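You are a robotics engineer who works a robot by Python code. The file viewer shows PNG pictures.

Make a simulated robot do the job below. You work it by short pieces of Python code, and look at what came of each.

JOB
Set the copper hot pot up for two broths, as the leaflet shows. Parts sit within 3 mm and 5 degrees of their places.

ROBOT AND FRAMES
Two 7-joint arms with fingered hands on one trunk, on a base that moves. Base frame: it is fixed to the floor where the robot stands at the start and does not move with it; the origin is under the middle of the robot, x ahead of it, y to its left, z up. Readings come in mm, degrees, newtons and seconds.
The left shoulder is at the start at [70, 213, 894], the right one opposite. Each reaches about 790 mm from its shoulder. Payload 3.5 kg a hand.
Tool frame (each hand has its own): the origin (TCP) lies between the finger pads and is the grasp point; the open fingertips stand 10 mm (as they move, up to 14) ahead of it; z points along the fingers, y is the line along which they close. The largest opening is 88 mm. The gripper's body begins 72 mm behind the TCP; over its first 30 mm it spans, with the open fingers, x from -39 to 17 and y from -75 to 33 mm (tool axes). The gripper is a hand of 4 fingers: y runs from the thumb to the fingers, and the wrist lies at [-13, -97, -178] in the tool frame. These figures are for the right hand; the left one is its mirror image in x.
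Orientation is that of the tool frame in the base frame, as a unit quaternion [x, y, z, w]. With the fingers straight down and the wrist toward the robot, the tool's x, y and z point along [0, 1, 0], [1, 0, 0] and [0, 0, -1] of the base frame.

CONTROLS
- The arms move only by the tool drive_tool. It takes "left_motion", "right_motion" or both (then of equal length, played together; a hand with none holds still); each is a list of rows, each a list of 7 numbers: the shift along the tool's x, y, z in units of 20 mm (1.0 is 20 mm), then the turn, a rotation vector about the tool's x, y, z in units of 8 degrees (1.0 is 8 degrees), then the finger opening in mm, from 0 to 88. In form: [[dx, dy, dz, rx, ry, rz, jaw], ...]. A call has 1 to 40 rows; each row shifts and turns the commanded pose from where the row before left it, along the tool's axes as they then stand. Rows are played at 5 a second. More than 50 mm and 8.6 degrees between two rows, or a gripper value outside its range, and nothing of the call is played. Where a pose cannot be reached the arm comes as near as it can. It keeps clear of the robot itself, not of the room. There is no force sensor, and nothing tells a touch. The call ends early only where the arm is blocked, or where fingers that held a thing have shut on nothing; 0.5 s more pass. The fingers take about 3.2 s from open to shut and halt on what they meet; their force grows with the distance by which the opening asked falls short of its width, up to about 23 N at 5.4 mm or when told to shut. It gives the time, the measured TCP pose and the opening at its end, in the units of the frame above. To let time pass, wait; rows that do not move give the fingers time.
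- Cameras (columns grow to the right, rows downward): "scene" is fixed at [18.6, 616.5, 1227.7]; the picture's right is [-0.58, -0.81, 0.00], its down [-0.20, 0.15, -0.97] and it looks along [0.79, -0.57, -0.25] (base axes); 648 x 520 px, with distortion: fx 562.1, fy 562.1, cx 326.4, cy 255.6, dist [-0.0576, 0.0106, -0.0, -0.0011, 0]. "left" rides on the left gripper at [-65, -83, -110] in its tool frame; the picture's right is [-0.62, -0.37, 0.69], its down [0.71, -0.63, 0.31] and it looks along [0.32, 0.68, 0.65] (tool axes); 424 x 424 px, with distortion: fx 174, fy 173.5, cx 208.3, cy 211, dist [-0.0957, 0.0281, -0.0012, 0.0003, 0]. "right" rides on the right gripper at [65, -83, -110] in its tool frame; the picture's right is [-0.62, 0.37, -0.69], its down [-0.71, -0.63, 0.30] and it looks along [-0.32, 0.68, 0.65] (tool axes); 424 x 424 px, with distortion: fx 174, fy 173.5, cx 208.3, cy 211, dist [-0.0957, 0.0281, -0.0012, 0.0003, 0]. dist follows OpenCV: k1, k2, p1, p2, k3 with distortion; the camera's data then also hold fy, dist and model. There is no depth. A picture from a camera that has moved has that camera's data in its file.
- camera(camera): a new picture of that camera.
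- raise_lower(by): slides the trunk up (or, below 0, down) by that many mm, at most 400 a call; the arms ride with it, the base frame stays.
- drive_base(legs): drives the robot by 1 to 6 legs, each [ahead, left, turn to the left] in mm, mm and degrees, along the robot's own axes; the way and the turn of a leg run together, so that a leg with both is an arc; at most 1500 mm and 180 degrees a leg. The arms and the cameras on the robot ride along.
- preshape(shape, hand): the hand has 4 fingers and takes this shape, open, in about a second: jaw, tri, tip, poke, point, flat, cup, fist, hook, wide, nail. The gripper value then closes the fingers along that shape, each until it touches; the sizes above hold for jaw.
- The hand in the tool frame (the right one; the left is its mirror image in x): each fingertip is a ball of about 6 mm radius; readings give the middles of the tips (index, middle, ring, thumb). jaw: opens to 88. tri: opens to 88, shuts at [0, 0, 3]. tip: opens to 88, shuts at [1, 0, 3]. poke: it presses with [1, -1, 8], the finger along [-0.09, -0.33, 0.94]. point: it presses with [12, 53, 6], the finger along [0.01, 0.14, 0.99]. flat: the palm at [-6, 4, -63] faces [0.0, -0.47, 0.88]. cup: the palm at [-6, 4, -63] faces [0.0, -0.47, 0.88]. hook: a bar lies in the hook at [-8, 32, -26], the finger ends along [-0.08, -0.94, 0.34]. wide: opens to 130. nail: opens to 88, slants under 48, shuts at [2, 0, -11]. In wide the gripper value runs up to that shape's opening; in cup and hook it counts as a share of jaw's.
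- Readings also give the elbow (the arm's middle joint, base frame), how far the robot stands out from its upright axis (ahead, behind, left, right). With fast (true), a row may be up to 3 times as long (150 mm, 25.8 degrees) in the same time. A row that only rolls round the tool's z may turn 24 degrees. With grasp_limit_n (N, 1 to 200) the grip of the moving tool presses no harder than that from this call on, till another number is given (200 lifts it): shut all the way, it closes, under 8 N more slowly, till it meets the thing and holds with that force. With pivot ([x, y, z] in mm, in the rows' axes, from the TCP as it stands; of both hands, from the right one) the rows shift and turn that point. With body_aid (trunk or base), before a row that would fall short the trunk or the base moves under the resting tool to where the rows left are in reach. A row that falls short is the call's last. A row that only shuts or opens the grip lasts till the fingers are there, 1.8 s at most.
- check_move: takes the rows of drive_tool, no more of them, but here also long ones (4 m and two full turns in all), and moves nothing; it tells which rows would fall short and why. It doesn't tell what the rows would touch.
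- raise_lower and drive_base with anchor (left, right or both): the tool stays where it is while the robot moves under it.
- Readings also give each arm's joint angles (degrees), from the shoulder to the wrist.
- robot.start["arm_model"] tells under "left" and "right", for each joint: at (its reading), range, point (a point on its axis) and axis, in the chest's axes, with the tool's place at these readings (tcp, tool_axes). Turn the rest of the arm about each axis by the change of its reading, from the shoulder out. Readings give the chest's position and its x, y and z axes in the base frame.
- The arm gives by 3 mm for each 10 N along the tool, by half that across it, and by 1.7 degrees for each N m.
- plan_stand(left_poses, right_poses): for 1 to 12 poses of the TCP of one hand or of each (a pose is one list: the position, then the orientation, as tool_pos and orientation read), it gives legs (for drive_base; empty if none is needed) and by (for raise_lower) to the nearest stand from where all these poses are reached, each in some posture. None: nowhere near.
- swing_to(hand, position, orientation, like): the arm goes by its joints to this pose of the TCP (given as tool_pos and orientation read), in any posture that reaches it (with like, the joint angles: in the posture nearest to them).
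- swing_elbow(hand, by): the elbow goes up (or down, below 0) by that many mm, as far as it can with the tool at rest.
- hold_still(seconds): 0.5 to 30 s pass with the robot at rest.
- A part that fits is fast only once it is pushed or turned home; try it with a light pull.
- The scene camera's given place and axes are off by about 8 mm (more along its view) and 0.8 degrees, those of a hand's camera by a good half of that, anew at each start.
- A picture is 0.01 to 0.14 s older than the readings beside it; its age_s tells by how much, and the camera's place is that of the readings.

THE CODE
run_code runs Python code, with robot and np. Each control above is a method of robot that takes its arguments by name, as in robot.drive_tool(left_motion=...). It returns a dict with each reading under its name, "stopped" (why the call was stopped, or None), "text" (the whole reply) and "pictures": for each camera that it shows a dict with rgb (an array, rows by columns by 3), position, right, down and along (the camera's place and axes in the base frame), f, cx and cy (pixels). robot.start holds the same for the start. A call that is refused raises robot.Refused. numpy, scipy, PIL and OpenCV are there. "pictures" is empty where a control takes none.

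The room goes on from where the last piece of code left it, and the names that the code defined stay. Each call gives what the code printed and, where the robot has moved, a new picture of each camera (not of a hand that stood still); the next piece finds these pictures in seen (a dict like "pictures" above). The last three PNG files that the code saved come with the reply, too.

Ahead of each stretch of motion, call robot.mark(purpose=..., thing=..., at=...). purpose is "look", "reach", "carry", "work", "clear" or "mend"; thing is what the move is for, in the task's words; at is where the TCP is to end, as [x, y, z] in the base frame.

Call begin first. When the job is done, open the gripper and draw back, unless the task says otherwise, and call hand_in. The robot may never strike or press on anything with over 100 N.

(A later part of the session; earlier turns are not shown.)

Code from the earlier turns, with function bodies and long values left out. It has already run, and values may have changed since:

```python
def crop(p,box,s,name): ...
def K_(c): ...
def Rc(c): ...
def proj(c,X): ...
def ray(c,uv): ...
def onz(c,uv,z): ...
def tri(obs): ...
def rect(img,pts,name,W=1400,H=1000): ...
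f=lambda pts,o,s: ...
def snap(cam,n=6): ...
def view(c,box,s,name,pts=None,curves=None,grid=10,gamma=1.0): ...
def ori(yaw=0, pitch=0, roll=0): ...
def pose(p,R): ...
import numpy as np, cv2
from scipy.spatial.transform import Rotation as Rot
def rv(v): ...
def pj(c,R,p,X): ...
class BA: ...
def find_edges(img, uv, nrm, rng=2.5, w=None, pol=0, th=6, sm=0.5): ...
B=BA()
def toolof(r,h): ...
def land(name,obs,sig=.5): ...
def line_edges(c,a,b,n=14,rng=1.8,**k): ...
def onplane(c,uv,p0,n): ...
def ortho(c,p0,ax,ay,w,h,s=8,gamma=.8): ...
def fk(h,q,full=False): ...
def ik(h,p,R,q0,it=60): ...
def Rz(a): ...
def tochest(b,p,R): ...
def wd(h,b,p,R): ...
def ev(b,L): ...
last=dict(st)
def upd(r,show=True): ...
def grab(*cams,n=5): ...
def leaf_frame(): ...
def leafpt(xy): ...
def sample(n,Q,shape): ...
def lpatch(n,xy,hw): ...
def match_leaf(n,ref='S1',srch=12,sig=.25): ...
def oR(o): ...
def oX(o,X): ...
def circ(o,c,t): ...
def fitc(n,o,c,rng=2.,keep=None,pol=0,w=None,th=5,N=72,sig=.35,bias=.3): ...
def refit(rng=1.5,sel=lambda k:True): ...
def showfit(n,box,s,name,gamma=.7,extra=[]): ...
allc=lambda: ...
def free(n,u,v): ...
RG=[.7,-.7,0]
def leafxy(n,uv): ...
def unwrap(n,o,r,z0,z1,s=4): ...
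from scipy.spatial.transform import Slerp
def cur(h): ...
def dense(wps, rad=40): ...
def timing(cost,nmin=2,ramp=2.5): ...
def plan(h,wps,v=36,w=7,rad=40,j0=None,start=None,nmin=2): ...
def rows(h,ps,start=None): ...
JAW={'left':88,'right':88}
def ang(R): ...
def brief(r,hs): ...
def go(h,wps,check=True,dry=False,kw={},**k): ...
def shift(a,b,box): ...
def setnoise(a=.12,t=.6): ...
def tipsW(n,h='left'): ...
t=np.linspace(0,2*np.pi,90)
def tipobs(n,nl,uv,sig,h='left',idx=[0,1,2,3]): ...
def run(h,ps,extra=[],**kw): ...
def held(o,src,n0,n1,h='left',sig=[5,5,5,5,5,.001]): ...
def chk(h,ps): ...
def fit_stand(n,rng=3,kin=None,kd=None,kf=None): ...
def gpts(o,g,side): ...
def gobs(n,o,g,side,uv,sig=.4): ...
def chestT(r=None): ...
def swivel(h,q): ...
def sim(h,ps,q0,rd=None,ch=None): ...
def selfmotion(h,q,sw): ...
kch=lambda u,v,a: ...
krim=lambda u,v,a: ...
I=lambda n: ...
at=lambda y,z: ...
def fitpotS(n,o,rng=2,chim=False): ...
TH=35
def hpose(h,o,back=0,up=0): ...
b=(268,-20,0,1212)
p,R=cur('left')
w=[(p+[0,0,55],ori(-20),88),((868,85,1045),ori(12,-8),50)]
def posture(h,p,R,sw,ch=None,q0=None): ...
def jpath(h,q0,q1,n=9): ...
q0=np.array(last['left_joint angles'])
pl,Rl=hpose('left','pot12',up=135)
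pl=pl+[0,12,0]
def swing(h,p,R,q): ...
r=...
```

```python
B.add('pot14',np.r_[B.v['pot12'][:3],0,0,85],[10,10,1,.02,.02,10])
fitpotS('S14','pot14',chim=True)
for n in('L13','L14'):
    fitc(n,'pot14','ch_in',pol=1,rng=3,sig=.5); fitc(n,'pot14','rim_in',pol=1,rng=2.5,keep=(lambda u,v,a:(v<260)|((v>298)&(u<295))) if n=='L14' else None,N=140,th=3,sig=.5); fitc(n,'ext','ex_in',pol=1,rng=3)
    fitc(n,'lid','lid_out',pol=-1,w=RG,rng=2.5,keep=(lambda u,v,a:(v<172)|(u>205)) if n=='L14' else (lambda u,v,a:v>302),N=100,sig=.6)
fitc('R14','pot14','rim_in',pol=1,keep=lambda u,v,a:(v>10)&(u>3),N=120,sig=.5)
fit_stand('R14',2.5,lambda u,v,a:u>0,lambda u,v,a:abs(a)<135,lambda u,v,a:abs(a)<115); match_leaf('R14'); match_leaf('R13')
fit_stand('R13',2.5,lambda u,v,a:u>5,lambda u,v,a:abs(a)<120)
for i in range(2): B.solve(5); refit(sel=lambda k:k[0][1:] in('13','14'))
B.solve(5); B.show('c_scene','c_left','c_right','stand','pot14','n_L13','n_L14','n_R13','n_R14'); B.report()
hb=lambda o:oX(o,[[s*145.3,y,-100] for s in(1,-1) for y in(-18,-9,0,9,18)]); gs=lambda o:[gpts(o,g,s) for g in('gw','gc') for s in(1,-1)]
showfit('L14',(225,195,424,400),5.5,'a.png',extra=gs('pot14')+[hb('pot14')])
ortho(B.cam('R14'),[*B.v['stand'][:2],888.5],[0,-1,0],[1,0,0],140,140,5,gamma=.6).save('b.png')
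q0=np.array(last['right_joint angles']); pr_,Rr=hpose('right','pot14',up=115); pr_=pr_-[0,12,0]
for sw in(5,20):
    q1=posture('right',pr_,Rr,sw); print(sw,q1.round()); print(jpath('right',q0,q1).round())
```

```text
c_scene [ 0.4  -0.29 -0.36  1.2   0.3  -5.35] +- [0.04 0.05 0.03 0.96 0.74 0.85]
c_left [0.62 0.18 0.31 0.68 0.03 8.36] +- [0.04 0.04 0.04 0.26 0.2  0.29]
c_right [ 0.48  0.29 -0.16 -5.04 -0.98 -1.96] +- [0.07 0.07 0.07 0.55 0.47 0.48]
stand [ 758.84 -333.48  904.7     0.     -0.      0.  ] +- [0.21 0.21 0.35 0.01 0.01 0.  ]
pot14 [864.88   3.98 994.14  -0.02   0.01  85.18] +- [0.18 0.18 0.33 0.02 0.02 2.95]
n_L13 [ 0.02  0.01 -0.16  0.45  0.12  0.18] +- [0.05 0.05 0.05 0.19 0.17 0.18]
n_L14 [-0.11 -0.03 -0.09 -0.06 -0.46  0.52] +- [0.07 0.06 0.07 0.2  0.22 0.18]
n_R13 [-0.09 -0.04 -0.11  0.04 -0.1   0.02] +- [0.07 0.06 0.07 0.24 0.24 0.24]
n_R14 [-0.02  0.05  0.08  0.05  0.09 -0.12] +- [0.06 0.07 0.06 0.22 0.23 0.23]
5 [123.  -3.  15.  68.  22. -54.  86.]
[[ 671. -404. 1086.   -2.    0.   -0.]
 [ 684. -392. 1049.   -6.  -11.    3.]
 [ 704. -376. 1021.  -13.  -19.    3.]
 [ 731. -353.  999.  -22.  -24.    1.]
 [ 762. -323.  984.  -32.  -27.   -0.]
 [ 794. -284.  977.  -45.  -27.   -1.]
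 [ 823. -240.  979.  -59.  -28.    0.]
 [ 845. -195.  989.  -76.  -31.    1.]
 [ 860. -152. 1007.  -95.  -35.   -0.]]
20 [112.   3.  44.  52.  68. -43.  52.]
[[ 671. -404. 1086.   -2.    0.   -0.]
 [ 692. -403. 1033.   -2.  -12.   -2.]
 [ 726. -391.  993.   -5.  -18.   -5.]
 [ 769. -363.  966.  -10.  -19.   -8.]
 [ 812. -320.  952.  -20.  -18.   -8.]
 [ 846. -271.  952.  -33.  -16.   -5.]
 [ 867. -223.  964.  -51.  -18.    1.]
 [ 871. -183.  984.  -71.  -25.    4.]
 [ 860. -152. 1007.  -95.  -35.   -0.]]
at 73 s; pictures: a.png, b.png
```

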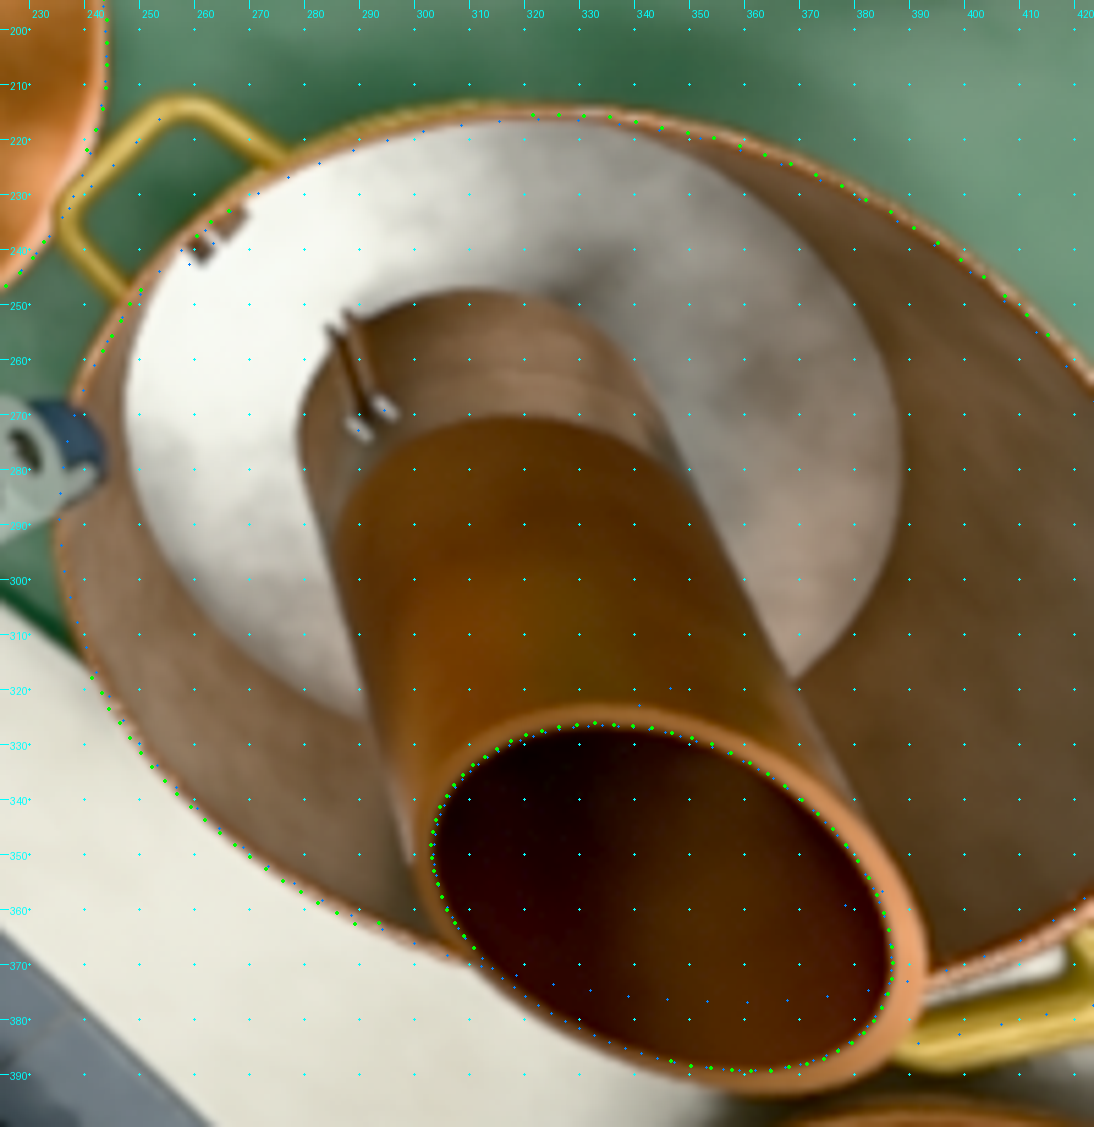

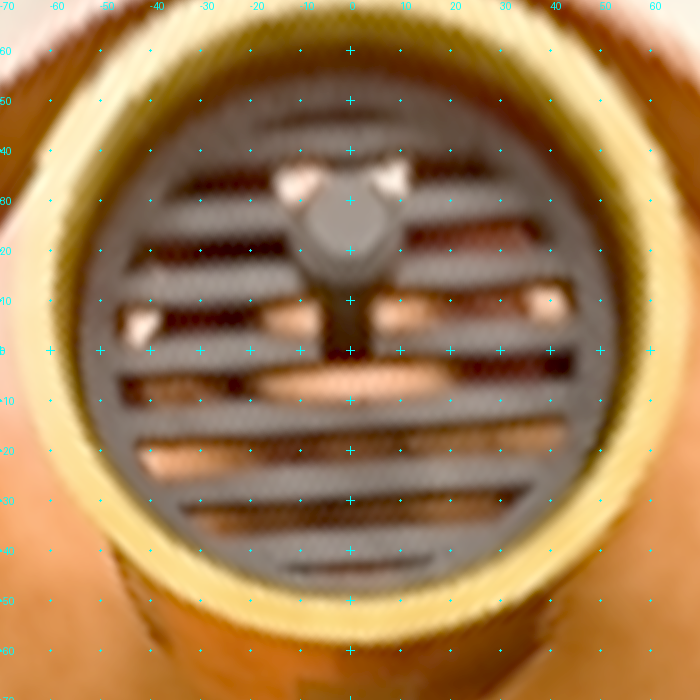

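```python
gobs('L14','pot14','gc',1,[(294.7,269),(290.2,272.7)]); 
B.pt('hb','L14',['pot14'],lambda:oX('pot14',[145.3,0,-100]),(247.2,222.6),.6); B.solve(4,free=['pot14']); refit(sel=lambda k:k[1]=='pot14'); B.solve(4,free=['pot14']); B.show('pot14')
def plan2(wl,wr,v=36,w=7,rad=40,starts=(None,None),nmin=2):
    D=[dense([(*(s or cur(h)),JAW[h])]+w_,rad) for h,w_,s in(('left',wl,starts[0]),('right',wr,starts[1]))]
    cost=np.max([np.maximum(np.linalg.norm(np.diff(X,axis=0),axis=1)/v,np.degrees((Rs[:-1].inv()*Rs[1:]).magnitude())/w) for X,Rs,J in D],0)+1e-9
    f=timing(cost,nmin); i=np.arange(len(cost)+1)
    return [list(zip(np.stack([np.interp(f,i,X[:,k]) for k in range(3)],1),Slerp(i,Rs)(np.clip(f,0,i[-1])).as_matrix(),np.interp(f,i,J))) for X,Rs,J in D]
def chk2(a,b): return '|'.join(l for l in robot.check_move(left_motion=rows('left',a),right_motion=rows('right',b))['text'].split('\n') if 'fingertips' not in l)
def run2(a,b,extra=[],starts=(None,None),**kw):
    ex=[[0,0,0,0,0,0,float(j)] for j in extra]; A=rows('left',a,starts[0])+ex; Bm=rows('right',b,starts[1])+ex
    r=upd(robot.drive_tool(left_motion=A,right_motion=Bm,**kw),False); JAW['left']=A[-1][6]; JAW['right']=Bm[-1][6]; print(len(A),'rows'); brief(r,['left','right'])
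    if a: print('   err',cur('left')[0]-a[-1][0],cur('right')[0]-b[-1][0])
    return r
wl=[(*hpose('left','pot14',back=18,up=55),24),(*hpose('left','pot14',back=18,up=10),19)]
wr=[(hpose('right','pot14',back=14,up=70)[0]+[-6,-10,0],ori(-90,-33),26),(*hpose('right','pot14',back=18,up=10),19)]
a,b=plan2(wl,wr,v=30,rad=30)
B.add('potH',np.r_[790,-40,1112,0,0,91.7],1)
more=lambda h:[(*hpose(h,'pot14'),19),(*hpose(h,'pot14',up=60),19),(*hpose(h,'potH'),19)]
print(len(a),chk2(a+more('left'),b+more('right')))
print(sim('left',a+more('left'),last['left_joint angles'])[-4:].round()); print(sim('right',b+more('right'),last['right_joint angles'])[::2].round())
```

```text
pot14 [864.87   3.99 994.16  -0.02   0.    83.91] +- [0.04 0.04 0.05 0.02 0.02 0.32]
18 every row is in reach
[[106.   5.  18.  53.  33. -49.  60.   8.   0.]
 [102.   3.  19.  51.  32. -47.  61.   7.   0.]
 [111.   4.  19.  56.  35. -51.  61.   8.   0.]
 [130.  12.  32.  91.  44. -37.  78.  23.   0.]]
[[139. -10. -66. 126. -65.   3. -20. -35.   0.]
 [136. -19. -61. 125. -59.   4.   1. -41.   0.]
 [137. -23. -51. 121. -48.  -0.  24. -40.   8.]
 [140. -23. -36. 115. -34.  -9.  44. -34.   2.]
 [138. -23. -29. 106. -28. -18.  63. -31.   0.]
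 [133. -21. -23.  96. -25. -28.  80. -27.   0.]
 [128. -18. -17.  84. -22. -39.  96. -20.   0.]
 [121. -14. -11.  72. -19. -48. 109. -12.   0.]
 [114. -13.  -9.  67. -16. -46. 114.  -9.   0.]
 [109. -14.  -8.  63. -14. -45. 115.  -8.   0.]
 [133. -14. -12.  88. -23. -44. 104. -14.   0.]]
at 73 s; pictures: scene
```

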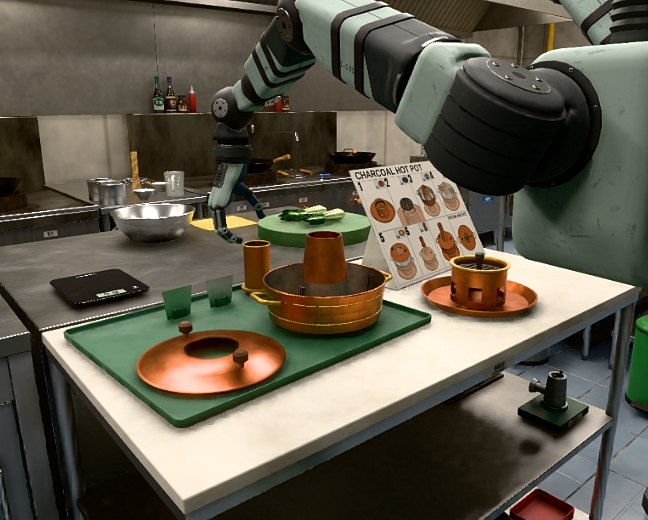

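```python
r=run2(a,b); grab('scene','left','right')
view(B.cam('L15'),(150,150,350,350),5,'a.png',curves=[circ('pot14','rim_in',t),hb('pot14')],gamma=.6,pts=B.proj('L15',tipsW('L15')))
view(B.cam('R15'),(70,150,270,350),5,'b.png',curves=[circ('pot14','rim_in',t),hb('pot14')],gamma=.6,pts=B.proj('R15',tipsW('R15','right')))
view(B.cam('S15'),(215,205,415,340),7,'c.png',curves=[hb('pot14')],gamma=.6,pts=B.proj('S15',np.r_[tipsW('L15'),tipsW('R15','right')]))
```

```text
18 rows
stopped None t 78.1 chest [270.6, -17.4, 1211.5]
left [888.3, 158.7, 914.8] ypr [ 84.09 -35.2    0.05] w 21.8 tips [[-5.4, 15.3, 3.1], [9.1, 16.2, 2.9], [22.7, 16.5, -0.3], [-0.7, -16.3, 1.8]] 
   q [106.9, 5.8, 19.1, 55.2, 33.0, -47.3, 60.3] el [630.9, 204.2, 1272.0]
right [852.4, -149.4, 915.2] ypr [-95.95 -34.72  -0.18] w 19.5 tips [[5.3, 15.0, 3.3], [-8.9, 15.6, 3.7], [-23.1, 16.0, -0.6], [0.5, -16.6, 2.1]] 
   q [114.3, -7.0, 6.9, 69.2, 7.9, -45.2, 98.0] el [607.8, -201.3, 1305.4]
   err [ 0.15  2.45 -1.6 ] [-3.11  0.43 -1.3 ]
pics ['S15', 'L15', 'R15']
at 78 s; pictures: scene, right, left, a.png, b.png, c.png
```

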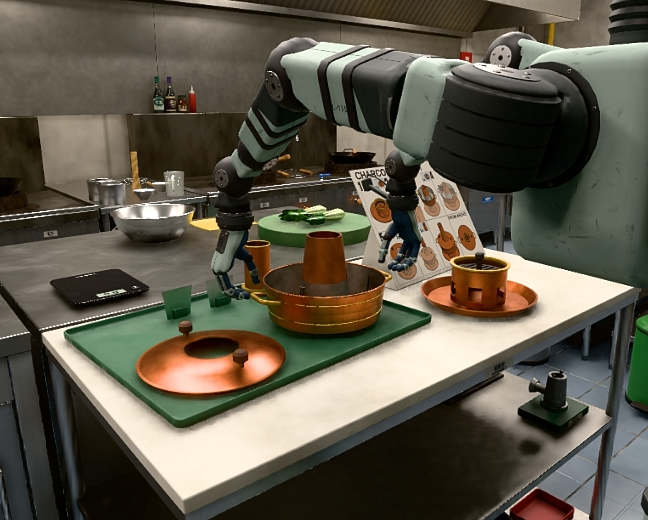

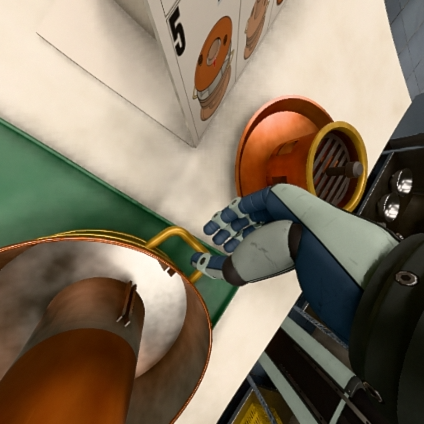

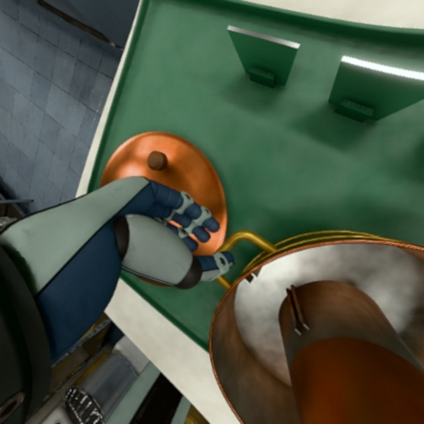

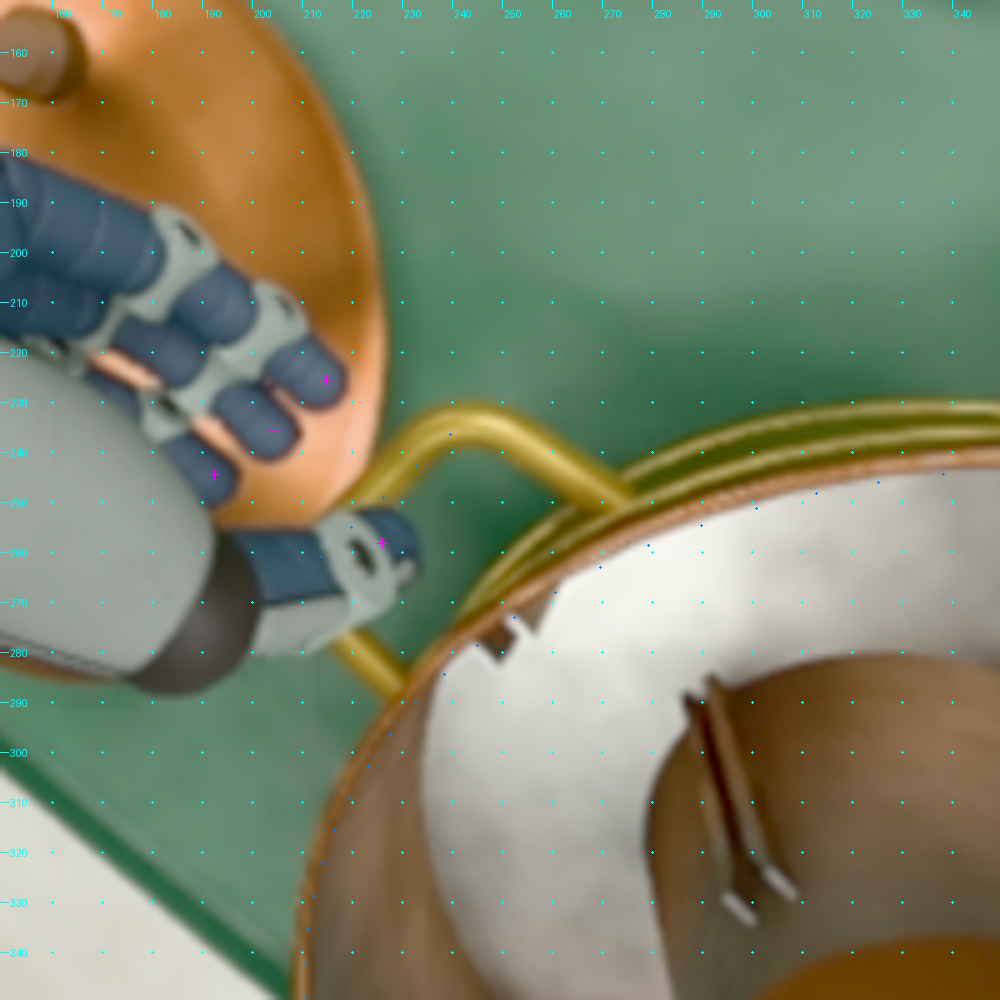

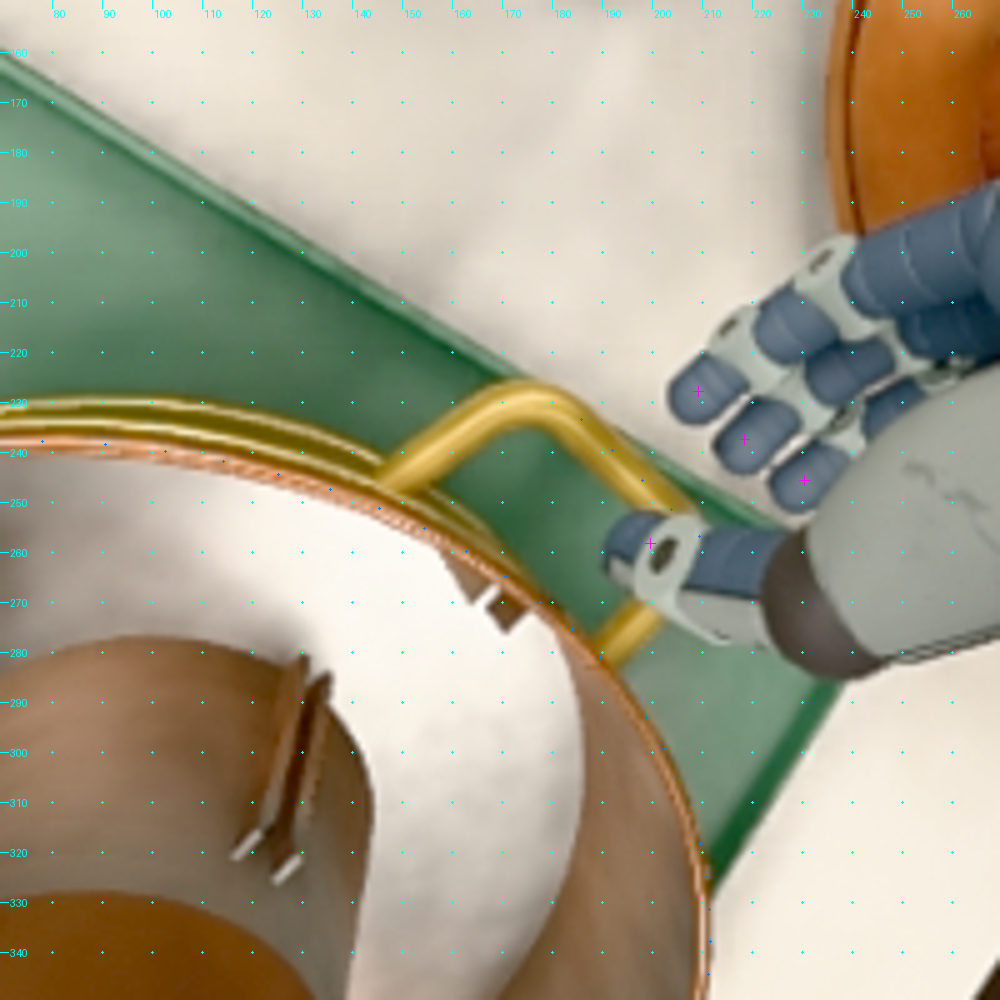

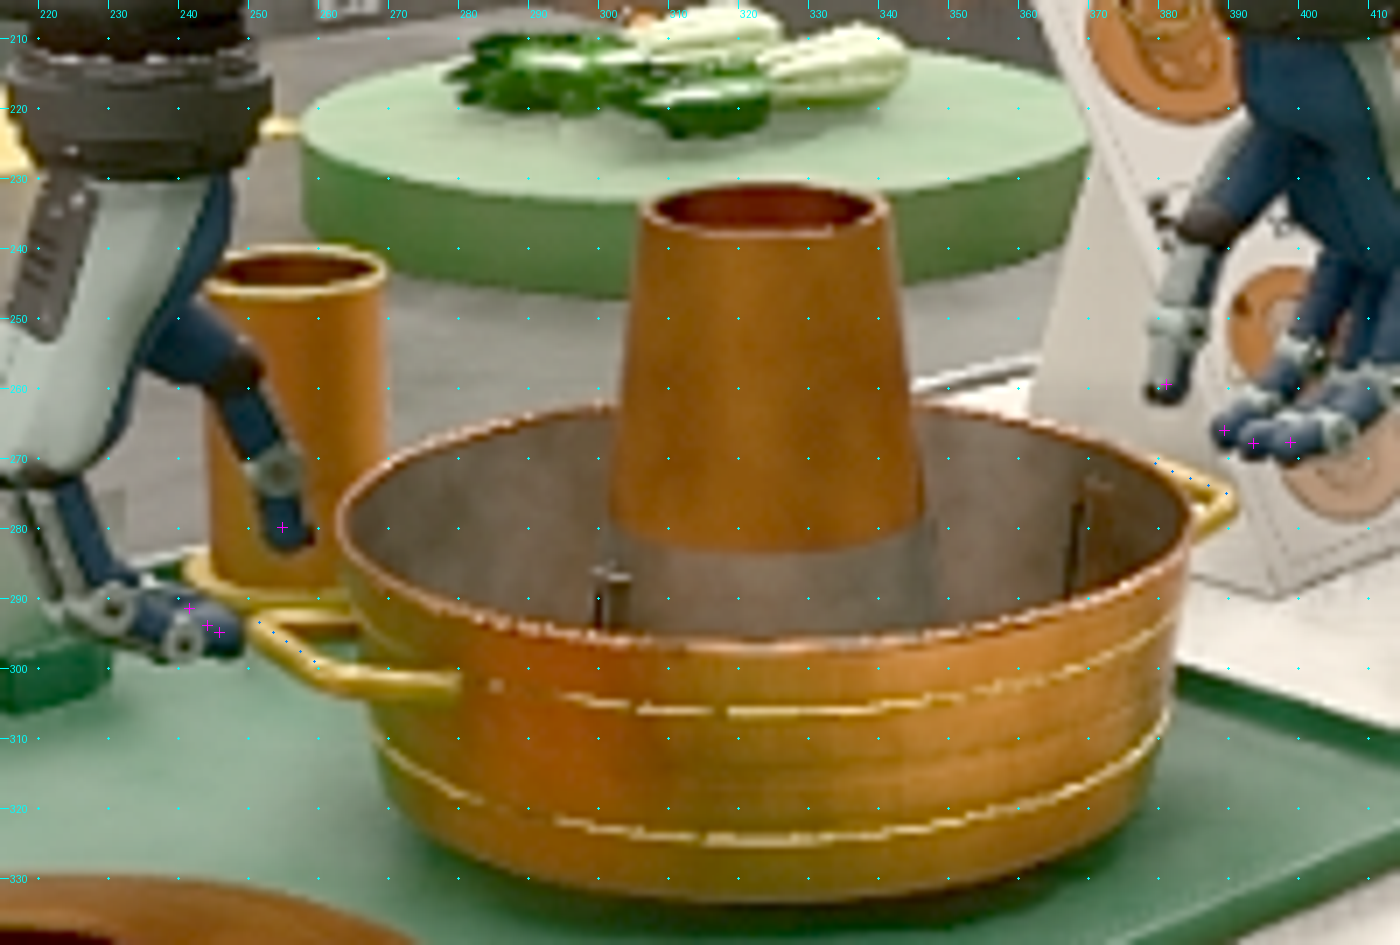

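```python
def fit_pot_hands(o,k,rng=2.5):
    L,R_='L%d'%k,'R%d'%k
    fitc(L,o,'rim_in',pol=1,rng=rng,w=[.7,0,-.7],keep=lambda u,v,a:((u>264)&(u<370)),N=200,th=3,sig=.5)
    fitc(R_,o,'rim_in',pol=1,rng=rng,w=[.7,0,-.7],keep=lambda u,v,a:((u<154)&(u>45)),N=200,th=3,sig=.5)
    fitc(L,o,'rim_out',rng=rng,pol=-1,w=RG,keep=lambda u,v,a:(v>296)&(u<260),N=200,th=3,sig=.5)
    fitc(R_,o,'rim_out',rng=rng,pol=-1,w=RG,keep=lambda u,v,a:(v>290)&(u>160),N=200,th=3,sig=.5)
    for n in(L,R_):
        fitc(n,o,'fl_in',pol=1,rng=rng,keep=lambda u,v,a:(abs(a)<65)&(abs(u-(290 if u.mean()>212 else 132))>8),N=100,sig=.5)
        fitc(n,o,'tin',pol=1,w=[0,0,1],rng=rng,keep=lambda u,v,a:abs(a)<60,N=100,th=2,sig=.5)
fit_pot_hands('pot14',15)
for n,o in(('L1','pot'),('L9','pot'),('L10','pot'),('L14','pot14')):
    fitc(n,o,'fl_in',pol=1,rng=2.5,keep=lambda u,v,a:abs(a)<65,N=100,sig=.5); fitc(n,o,'tin',pol=1,w=[0,0,1],rng=2.5,keep=lambda u,v,a:abs(a)<60,N=100,th=2,sig=.5)
fitc('S0','pot','tin',pol=1,w=[0,0,1],keep=lambda u,v,a:abs(a)<65,th=2)
gobs('L15','pot14','gc',1,[(305.5,326.2),(297.3,331.2)]); gobs('R15','pot14','gc',-1,[(118.8,318.6),(126.6,323.3)])
tipobs('R15','R15',[(209.2,228.3),(218.3,238.3),(229.3,246.3),(198.5,259)],1.,'right'); tipobs('L15','L15',[(213.3,225.3),(203.3,235.7),(191.6,244.7),(226.3,257.8)],1.)
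fit_stand('R15',2.5,lambda u,v,a:(v<185),lambda u,v,a:(v<185)&(u<330),None)
for i in range(2): B.solve(5); refit(sel=lambda k:k[0][1:] in('15',) or k[2] in('tin','fl_in'))
B.solve(5); B.show('c_left','c_right','stand','pot14','fl_in','tin','rim_out','n_L15','n_R15'); B.report()
sts=(B.tool('L15'),B.tool('R15'))
a,b=plan2([(*hpose('left','pot14'),19)],[(*hpose('right','pot14'),19)],v=9,starts=sts)
if max(np.abs(B.v['n_L15'][3:]).max(),np.abs(B.v['n_R15'][3:]).max())<2.5:
    r=run2(a,b,[0,0],starts=sts,grasp_limit_n=200); grab('scene','left','right')
    view(B.cam('L16'),(150,170,310,330),6,'a.png',curves=[hb('pot14')],gamma=.6)
    view(B.cam('R16'),(110,170,270,330),6,'b.png',curves=[hb('pot14')],gamma=.6)
    view(B.cam('S16'),(215,215,415,340),7,'c.png',gamma=.6)
```

```text
c_left [0.64 0.21 0.33 0.8  0.14 8.47] +- [0.04 0.04 0.04 0.22 0.17 0.26]
c_right [ 0.46  0.35 -0.09 -4.1  -1.64 -1.75] +- [0.06 0.06 0.05 0.33 0.3  0.34]
stand [ 759.11 -333.3   904.71    0.     -0.      0.  ] +- [0.17 0.16 0.29 0.01 0.01 0.  ]
pot14 [864.85   4.33 994.08  -0.02   0.    85.13] +- [0.16 0.14 0.27 0.02 0.02 0.21]
fl_in [  53.79 -155.59] +- [0.2 0.5]
tin [ 44.89 -85.55] +- [0.16 0.29]
rim_out [119.99 -86.46] +- [0.25 0.31]
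n_L15 [ 0.05  0.07 -0.01 -0.06 -0.49  0.15] +- [0.09 0.08 0.08 0.21 0.19 0.22]
n_R15 [-0.06 -0.01  0.01 -0.07 -0.47 -0.05] +- [0.07 0.08 0.07 0.21 0.21 0.22]
  res ('potgw1', 'L10') 4 1.31 [-1.7  2.   0.1  0.4]
  res ('hb', 'L14') 2 3.08 [-3.2  3. ]
7 rows
stopped None t 81.3 chest [272.6, -19.0, 1212.0]
left [884.0, 143.3, 887.7] ypr [ 84.2  -35.1    0.09] w 3.0 tips [[-5.4, 5.1, 2.7], [10.3, 6.1, 3.4], [23.0, 6.5, -0.3], [-0.2, -5.9, -0.3]] 
   q [104.3, 4.7, 20.5, 55.8, 32.9, -43.9, 62.2] el [633.5, 197.3, 1257.8]
right [860.0, -135.7, 888.0] ypr [-94.71 -35.52  -0.31] w 2.8 tips [[5.9, 5.6, 1.3], [-8.9, 4.1, 1.1], [-22.7, 7.0, -0.6], [0.0, -0.6, -0.6]] 
   q [109.1, -8.3, 7.0, 63.9, 7.8, -45.0, 97.7] el [614.4, -194.1, 1282.5]
   err [-0.   -3.46 -3.87] [ 0.36  3.66 -3.67]
pics ['S16', 'L16', 'R16']
at 81 s; pictures: scene, right, left, a.png, b.png, c.png
```

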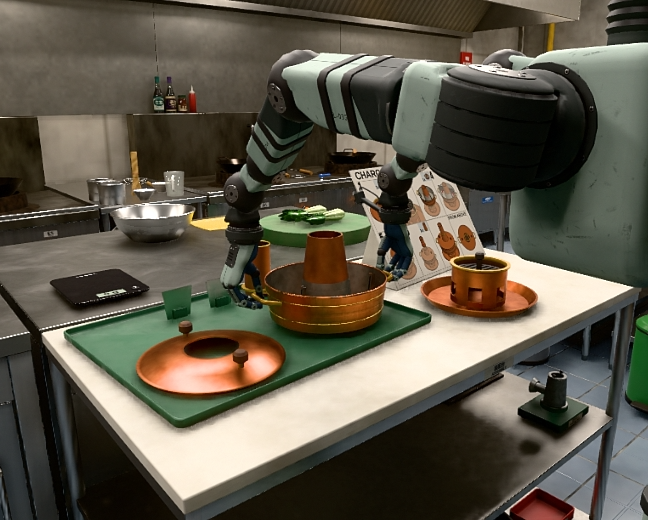

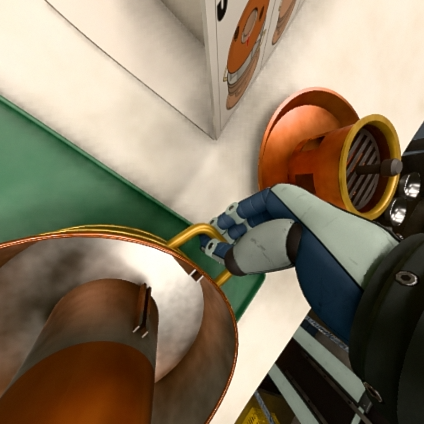

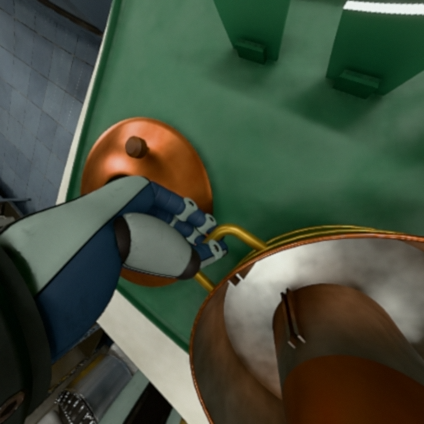

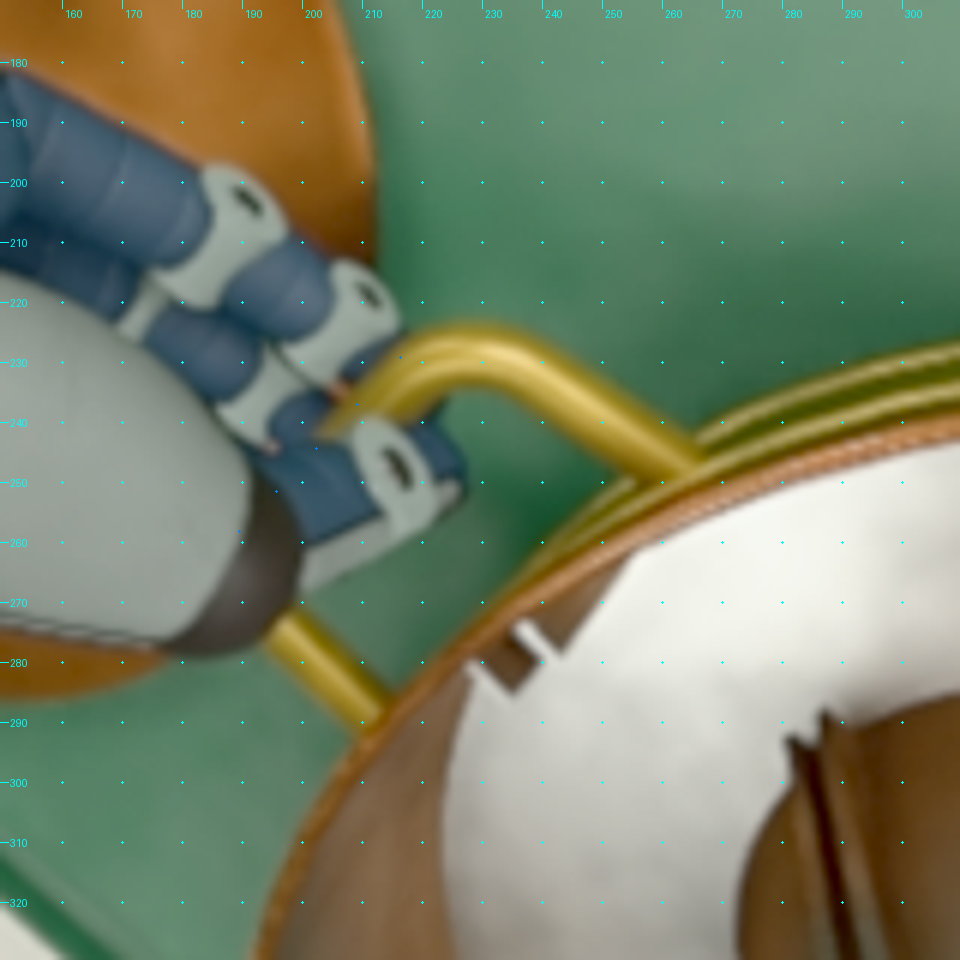

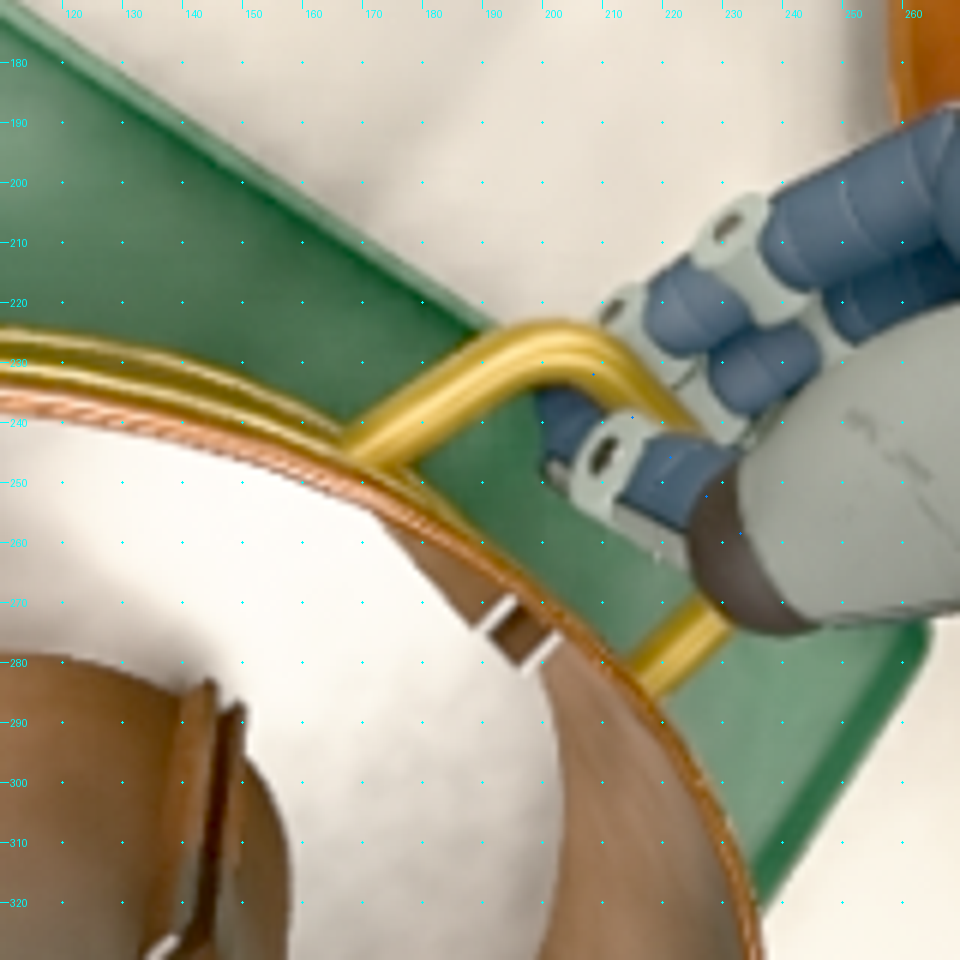

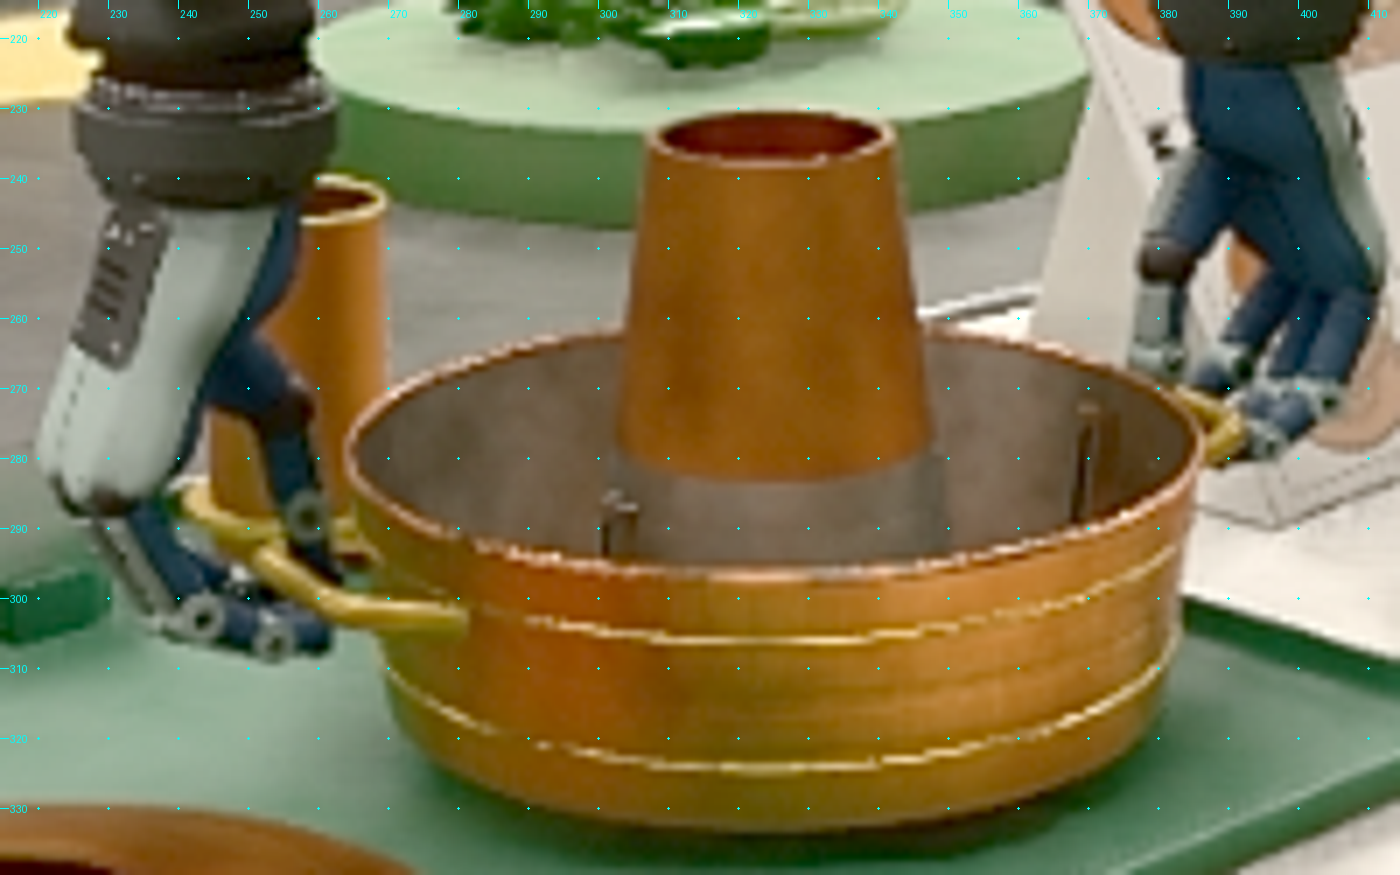

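```python
B.obs.pop(('hb','L14'),None)
CMD={'left':hpose('left','pot14'),'right':hpose('right','pot14')}
def rigid(d,dyaw=0,c=None,j=0):
    c=np.array(c if c is not None else (CMD['left'][0]+CMD['right'][0])/2); Q=Rz(dyaw)
    return [(c+Q@(CMD[h][0]-c)+d,Q@CMD[h][1],j) for h in('left','right')]
def both(wps,dry=False,extra=[],**k):
    sts=(CMD['left'],CMD['right']); a,b=plan2([w[0] for w in wps],[w[1] for w in wps],starts=sts,**k)
    ck='|'.join(l for l in robot.check_move(left_motion=rows('left',a,sts[0]),right_motion=rows('right',b,sts[1]))['text'].split('\n') if 'fingertips' not in l); print(len(a),ck)
    if dry or not ck.startswith('every'): return None
    r=run2(a,b,extra,starts=sts); CMD['left']=a[-1][:2]; CMD['right']=b[-1][:2]; return r
robot.mark(purpose='carry',thing='pot',at=[762.,-190.,962.])
r=both([rigid([0,0,32])],v=11); grab('scene','left','right')
view(B.cam('L17'),(150,170,310,330),5,'a.png',gamma=.6)
view(B.cam('R17'),(110,170,270,330),5,'b.png',gamma=.6)
view(B.cam('S17'),(215,205,415,340),7,'c.png',gamma=.6)
```

```text
5 every row is in reach
5 rows
stopped None t 82.7 chest [272.8, -18.9, 1212.0]
left [882.6, 144.7, 920.0] ypr [ 84.23 -35.09  -0.02] w 3.2 tips [[-5.4, 5.1, 2.7], [10.2, 4.6, 2.6], [24.3, 7.0, 0.2], [-0.2, -5.9, -0.3]] 
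   q [108.9, 5.2, 20.8, 58.8, 34.3, -45.5, 61.8] el [627.2, 204.4, 1282.5]
right [860.9, -134.4, 921.3] ypr [-94.72 -35.3   -0.3 ] w 2.9 tips [[5.9, 5.6, 1.3], [-8.9, 4.1, 1.1], [-22.7, 7.0, -0.6], [0.0, -0.6, -0.6]] 
   q [113.9, -8.0, 7.9, 66.6, 8.2, -47.0, 97.6] el [608.2, -194.4, 1304.3]
   err [-1.4  -2.06 -3.57] [ 1.26  4.96 -2.37]
pics ['S17', 'L17', 'R17']
at 83 s; pictures: scene, right, left, a.png, b.png, c.png
```

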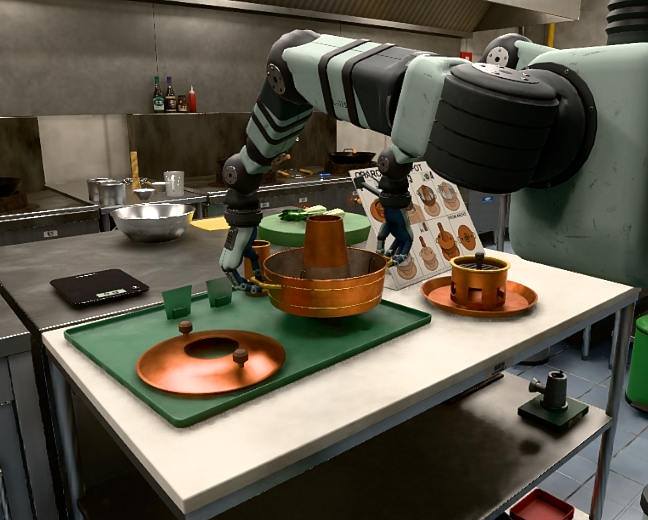

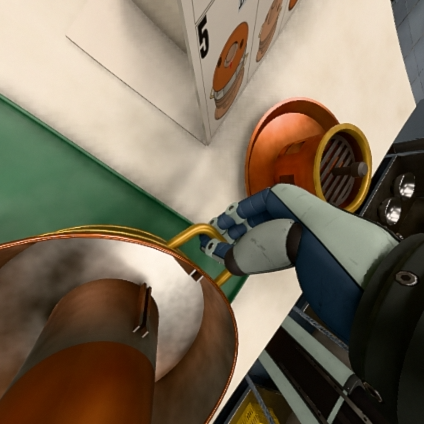

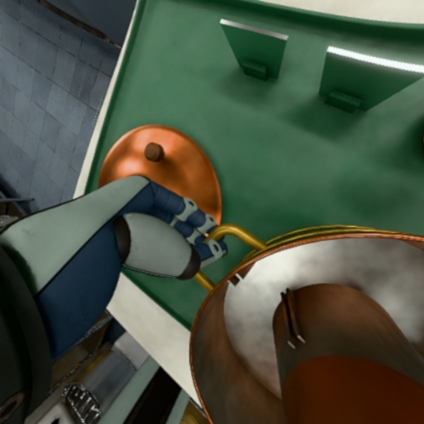

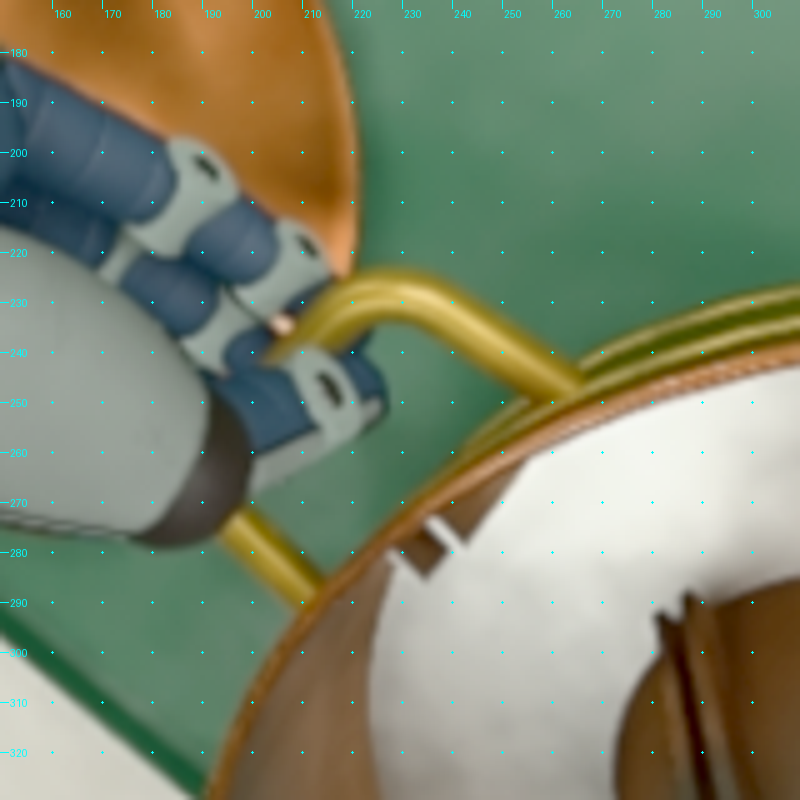

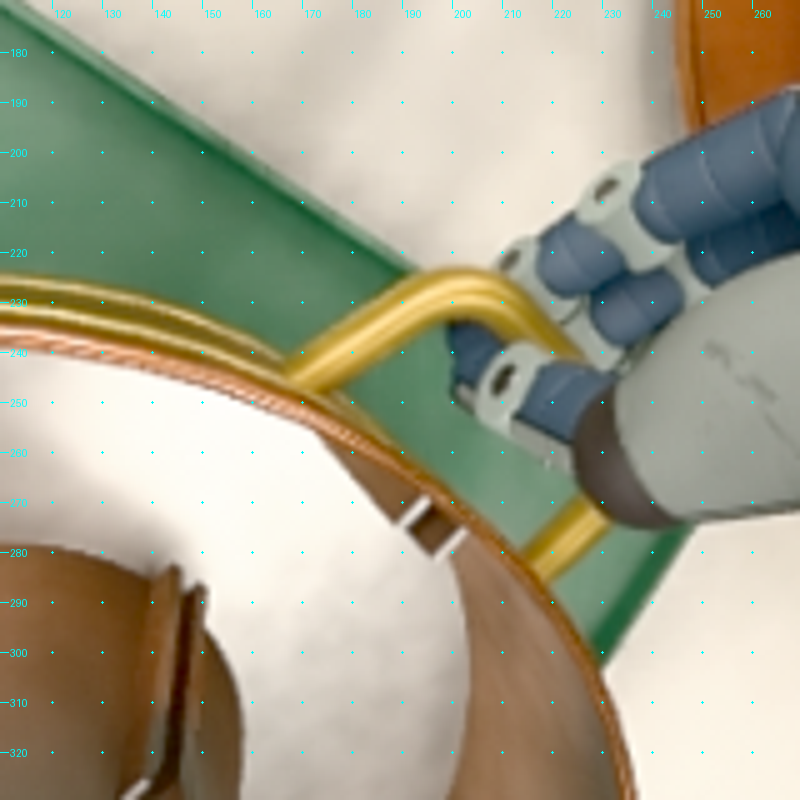

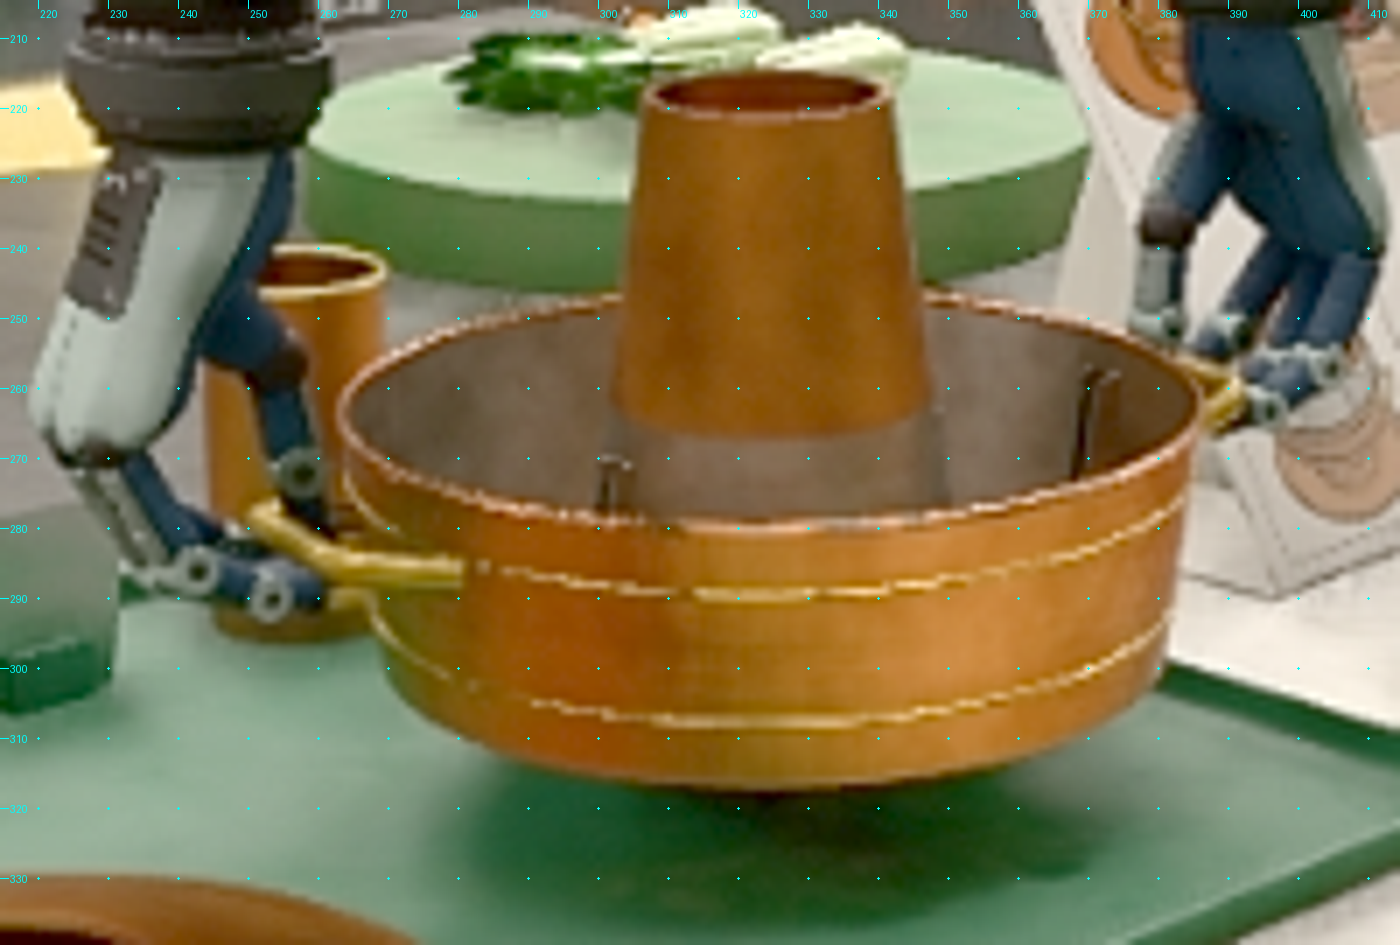

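```python
r=both([rigid([-20,-15,70],2),rigid([-100,-110,92],6.3)],v=24,rad=50)
if r is not None and r['stopped'] is None:
    m=(cur('left')[0]+cur('right')[0])/2-[7,0,0]; d=B.v['stand'][:3]-m; C=chestT()[1]; leg=C.T@[d[0],d[1],0]; print(m,leg)
    if r['left_gripper_width']>1 and m[2]>1000:
        r=upd(robot.drive_base(legs=[[float(leg[0]),float(leg[1]),0]]),False); brief(r,['left','right'])
        for h in CMD: CMD[h]=(CMD[h][0]+[d[0],d[1],0],CMD[h][1])
    grab('scene','left','right')
```

```text
11 every row is in reach
11 rows
stopped None t 85.4 chest [270.9, -20.0, 1213.9]
left [765.4, 35.0, 1010.9] ypr [ 90.8  -35.02   0.13] w 2.7 tips [[-4.8, 6.0, 1.9], [8.0, 3.4, 1.4], [23.2, 7.5, 0.9], [0.1, -5.0, 1.2]] 
   q [130.3, 6.5, 40.7, 95.6, 45.5, -35.7, 87.5] el [579.0, 198.3, 1387.1]
right [775.9, -246.7, 1012.5] ypr [-88.69 -35.53   0.06] w 0.6 tips [[5.2, 4.2, 3.1], [-9.4, 2.4, 1.8], [-23.2, 6.1, -1.2], [0.8, -1.7, 1.0]] 
   q [139.3, 1.7, -2.4, 98.2, 1.7, -40.6, 83.0] el [544.3, -251.5, 1419.4]
   err [-2.83 -2.24 -4.67] [ 0.49  3.13 -3.17]
[ 763.65 -105.85 1011.7 ] [   1.79 -227.49    0.16]
stopped None t 87.8 chest [267.4, -248.7, 1214.5]
left [760.5, -196.8, 1012.7] ypr [ 90.62 -35.02  -0.05] w 2.1 tips [[-4.8, 6.0, 1.9], [7.8, 3.8, 3.3], [23.2, 7.5, 0.9], [-1.2, -5.5, 1.4]] 
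   q [130.3, 6.5, 40.7, 95.6, 45.5, -35.6, 87.5] el [577.3, -29.0, 1386.6]
right [771.2, -475.7, 1013.2] ypr [-88.66 -35.53  -0.05] w 0.0 tips [[5.2, 4.2, 3.1], [-9.4, 1.5, 2.3], [-23.2, 6.1, -1.2], [0.8, -1.7, 1.0]] 
   q [139.3, 1.7, -2.4, 98.1, 1.7, -40.7, 83.0] el [535.5, -479.2, 1416.1]
pics ['S18', 'L18', 'R18']
at 88 s; pictures: scene, right, left
```

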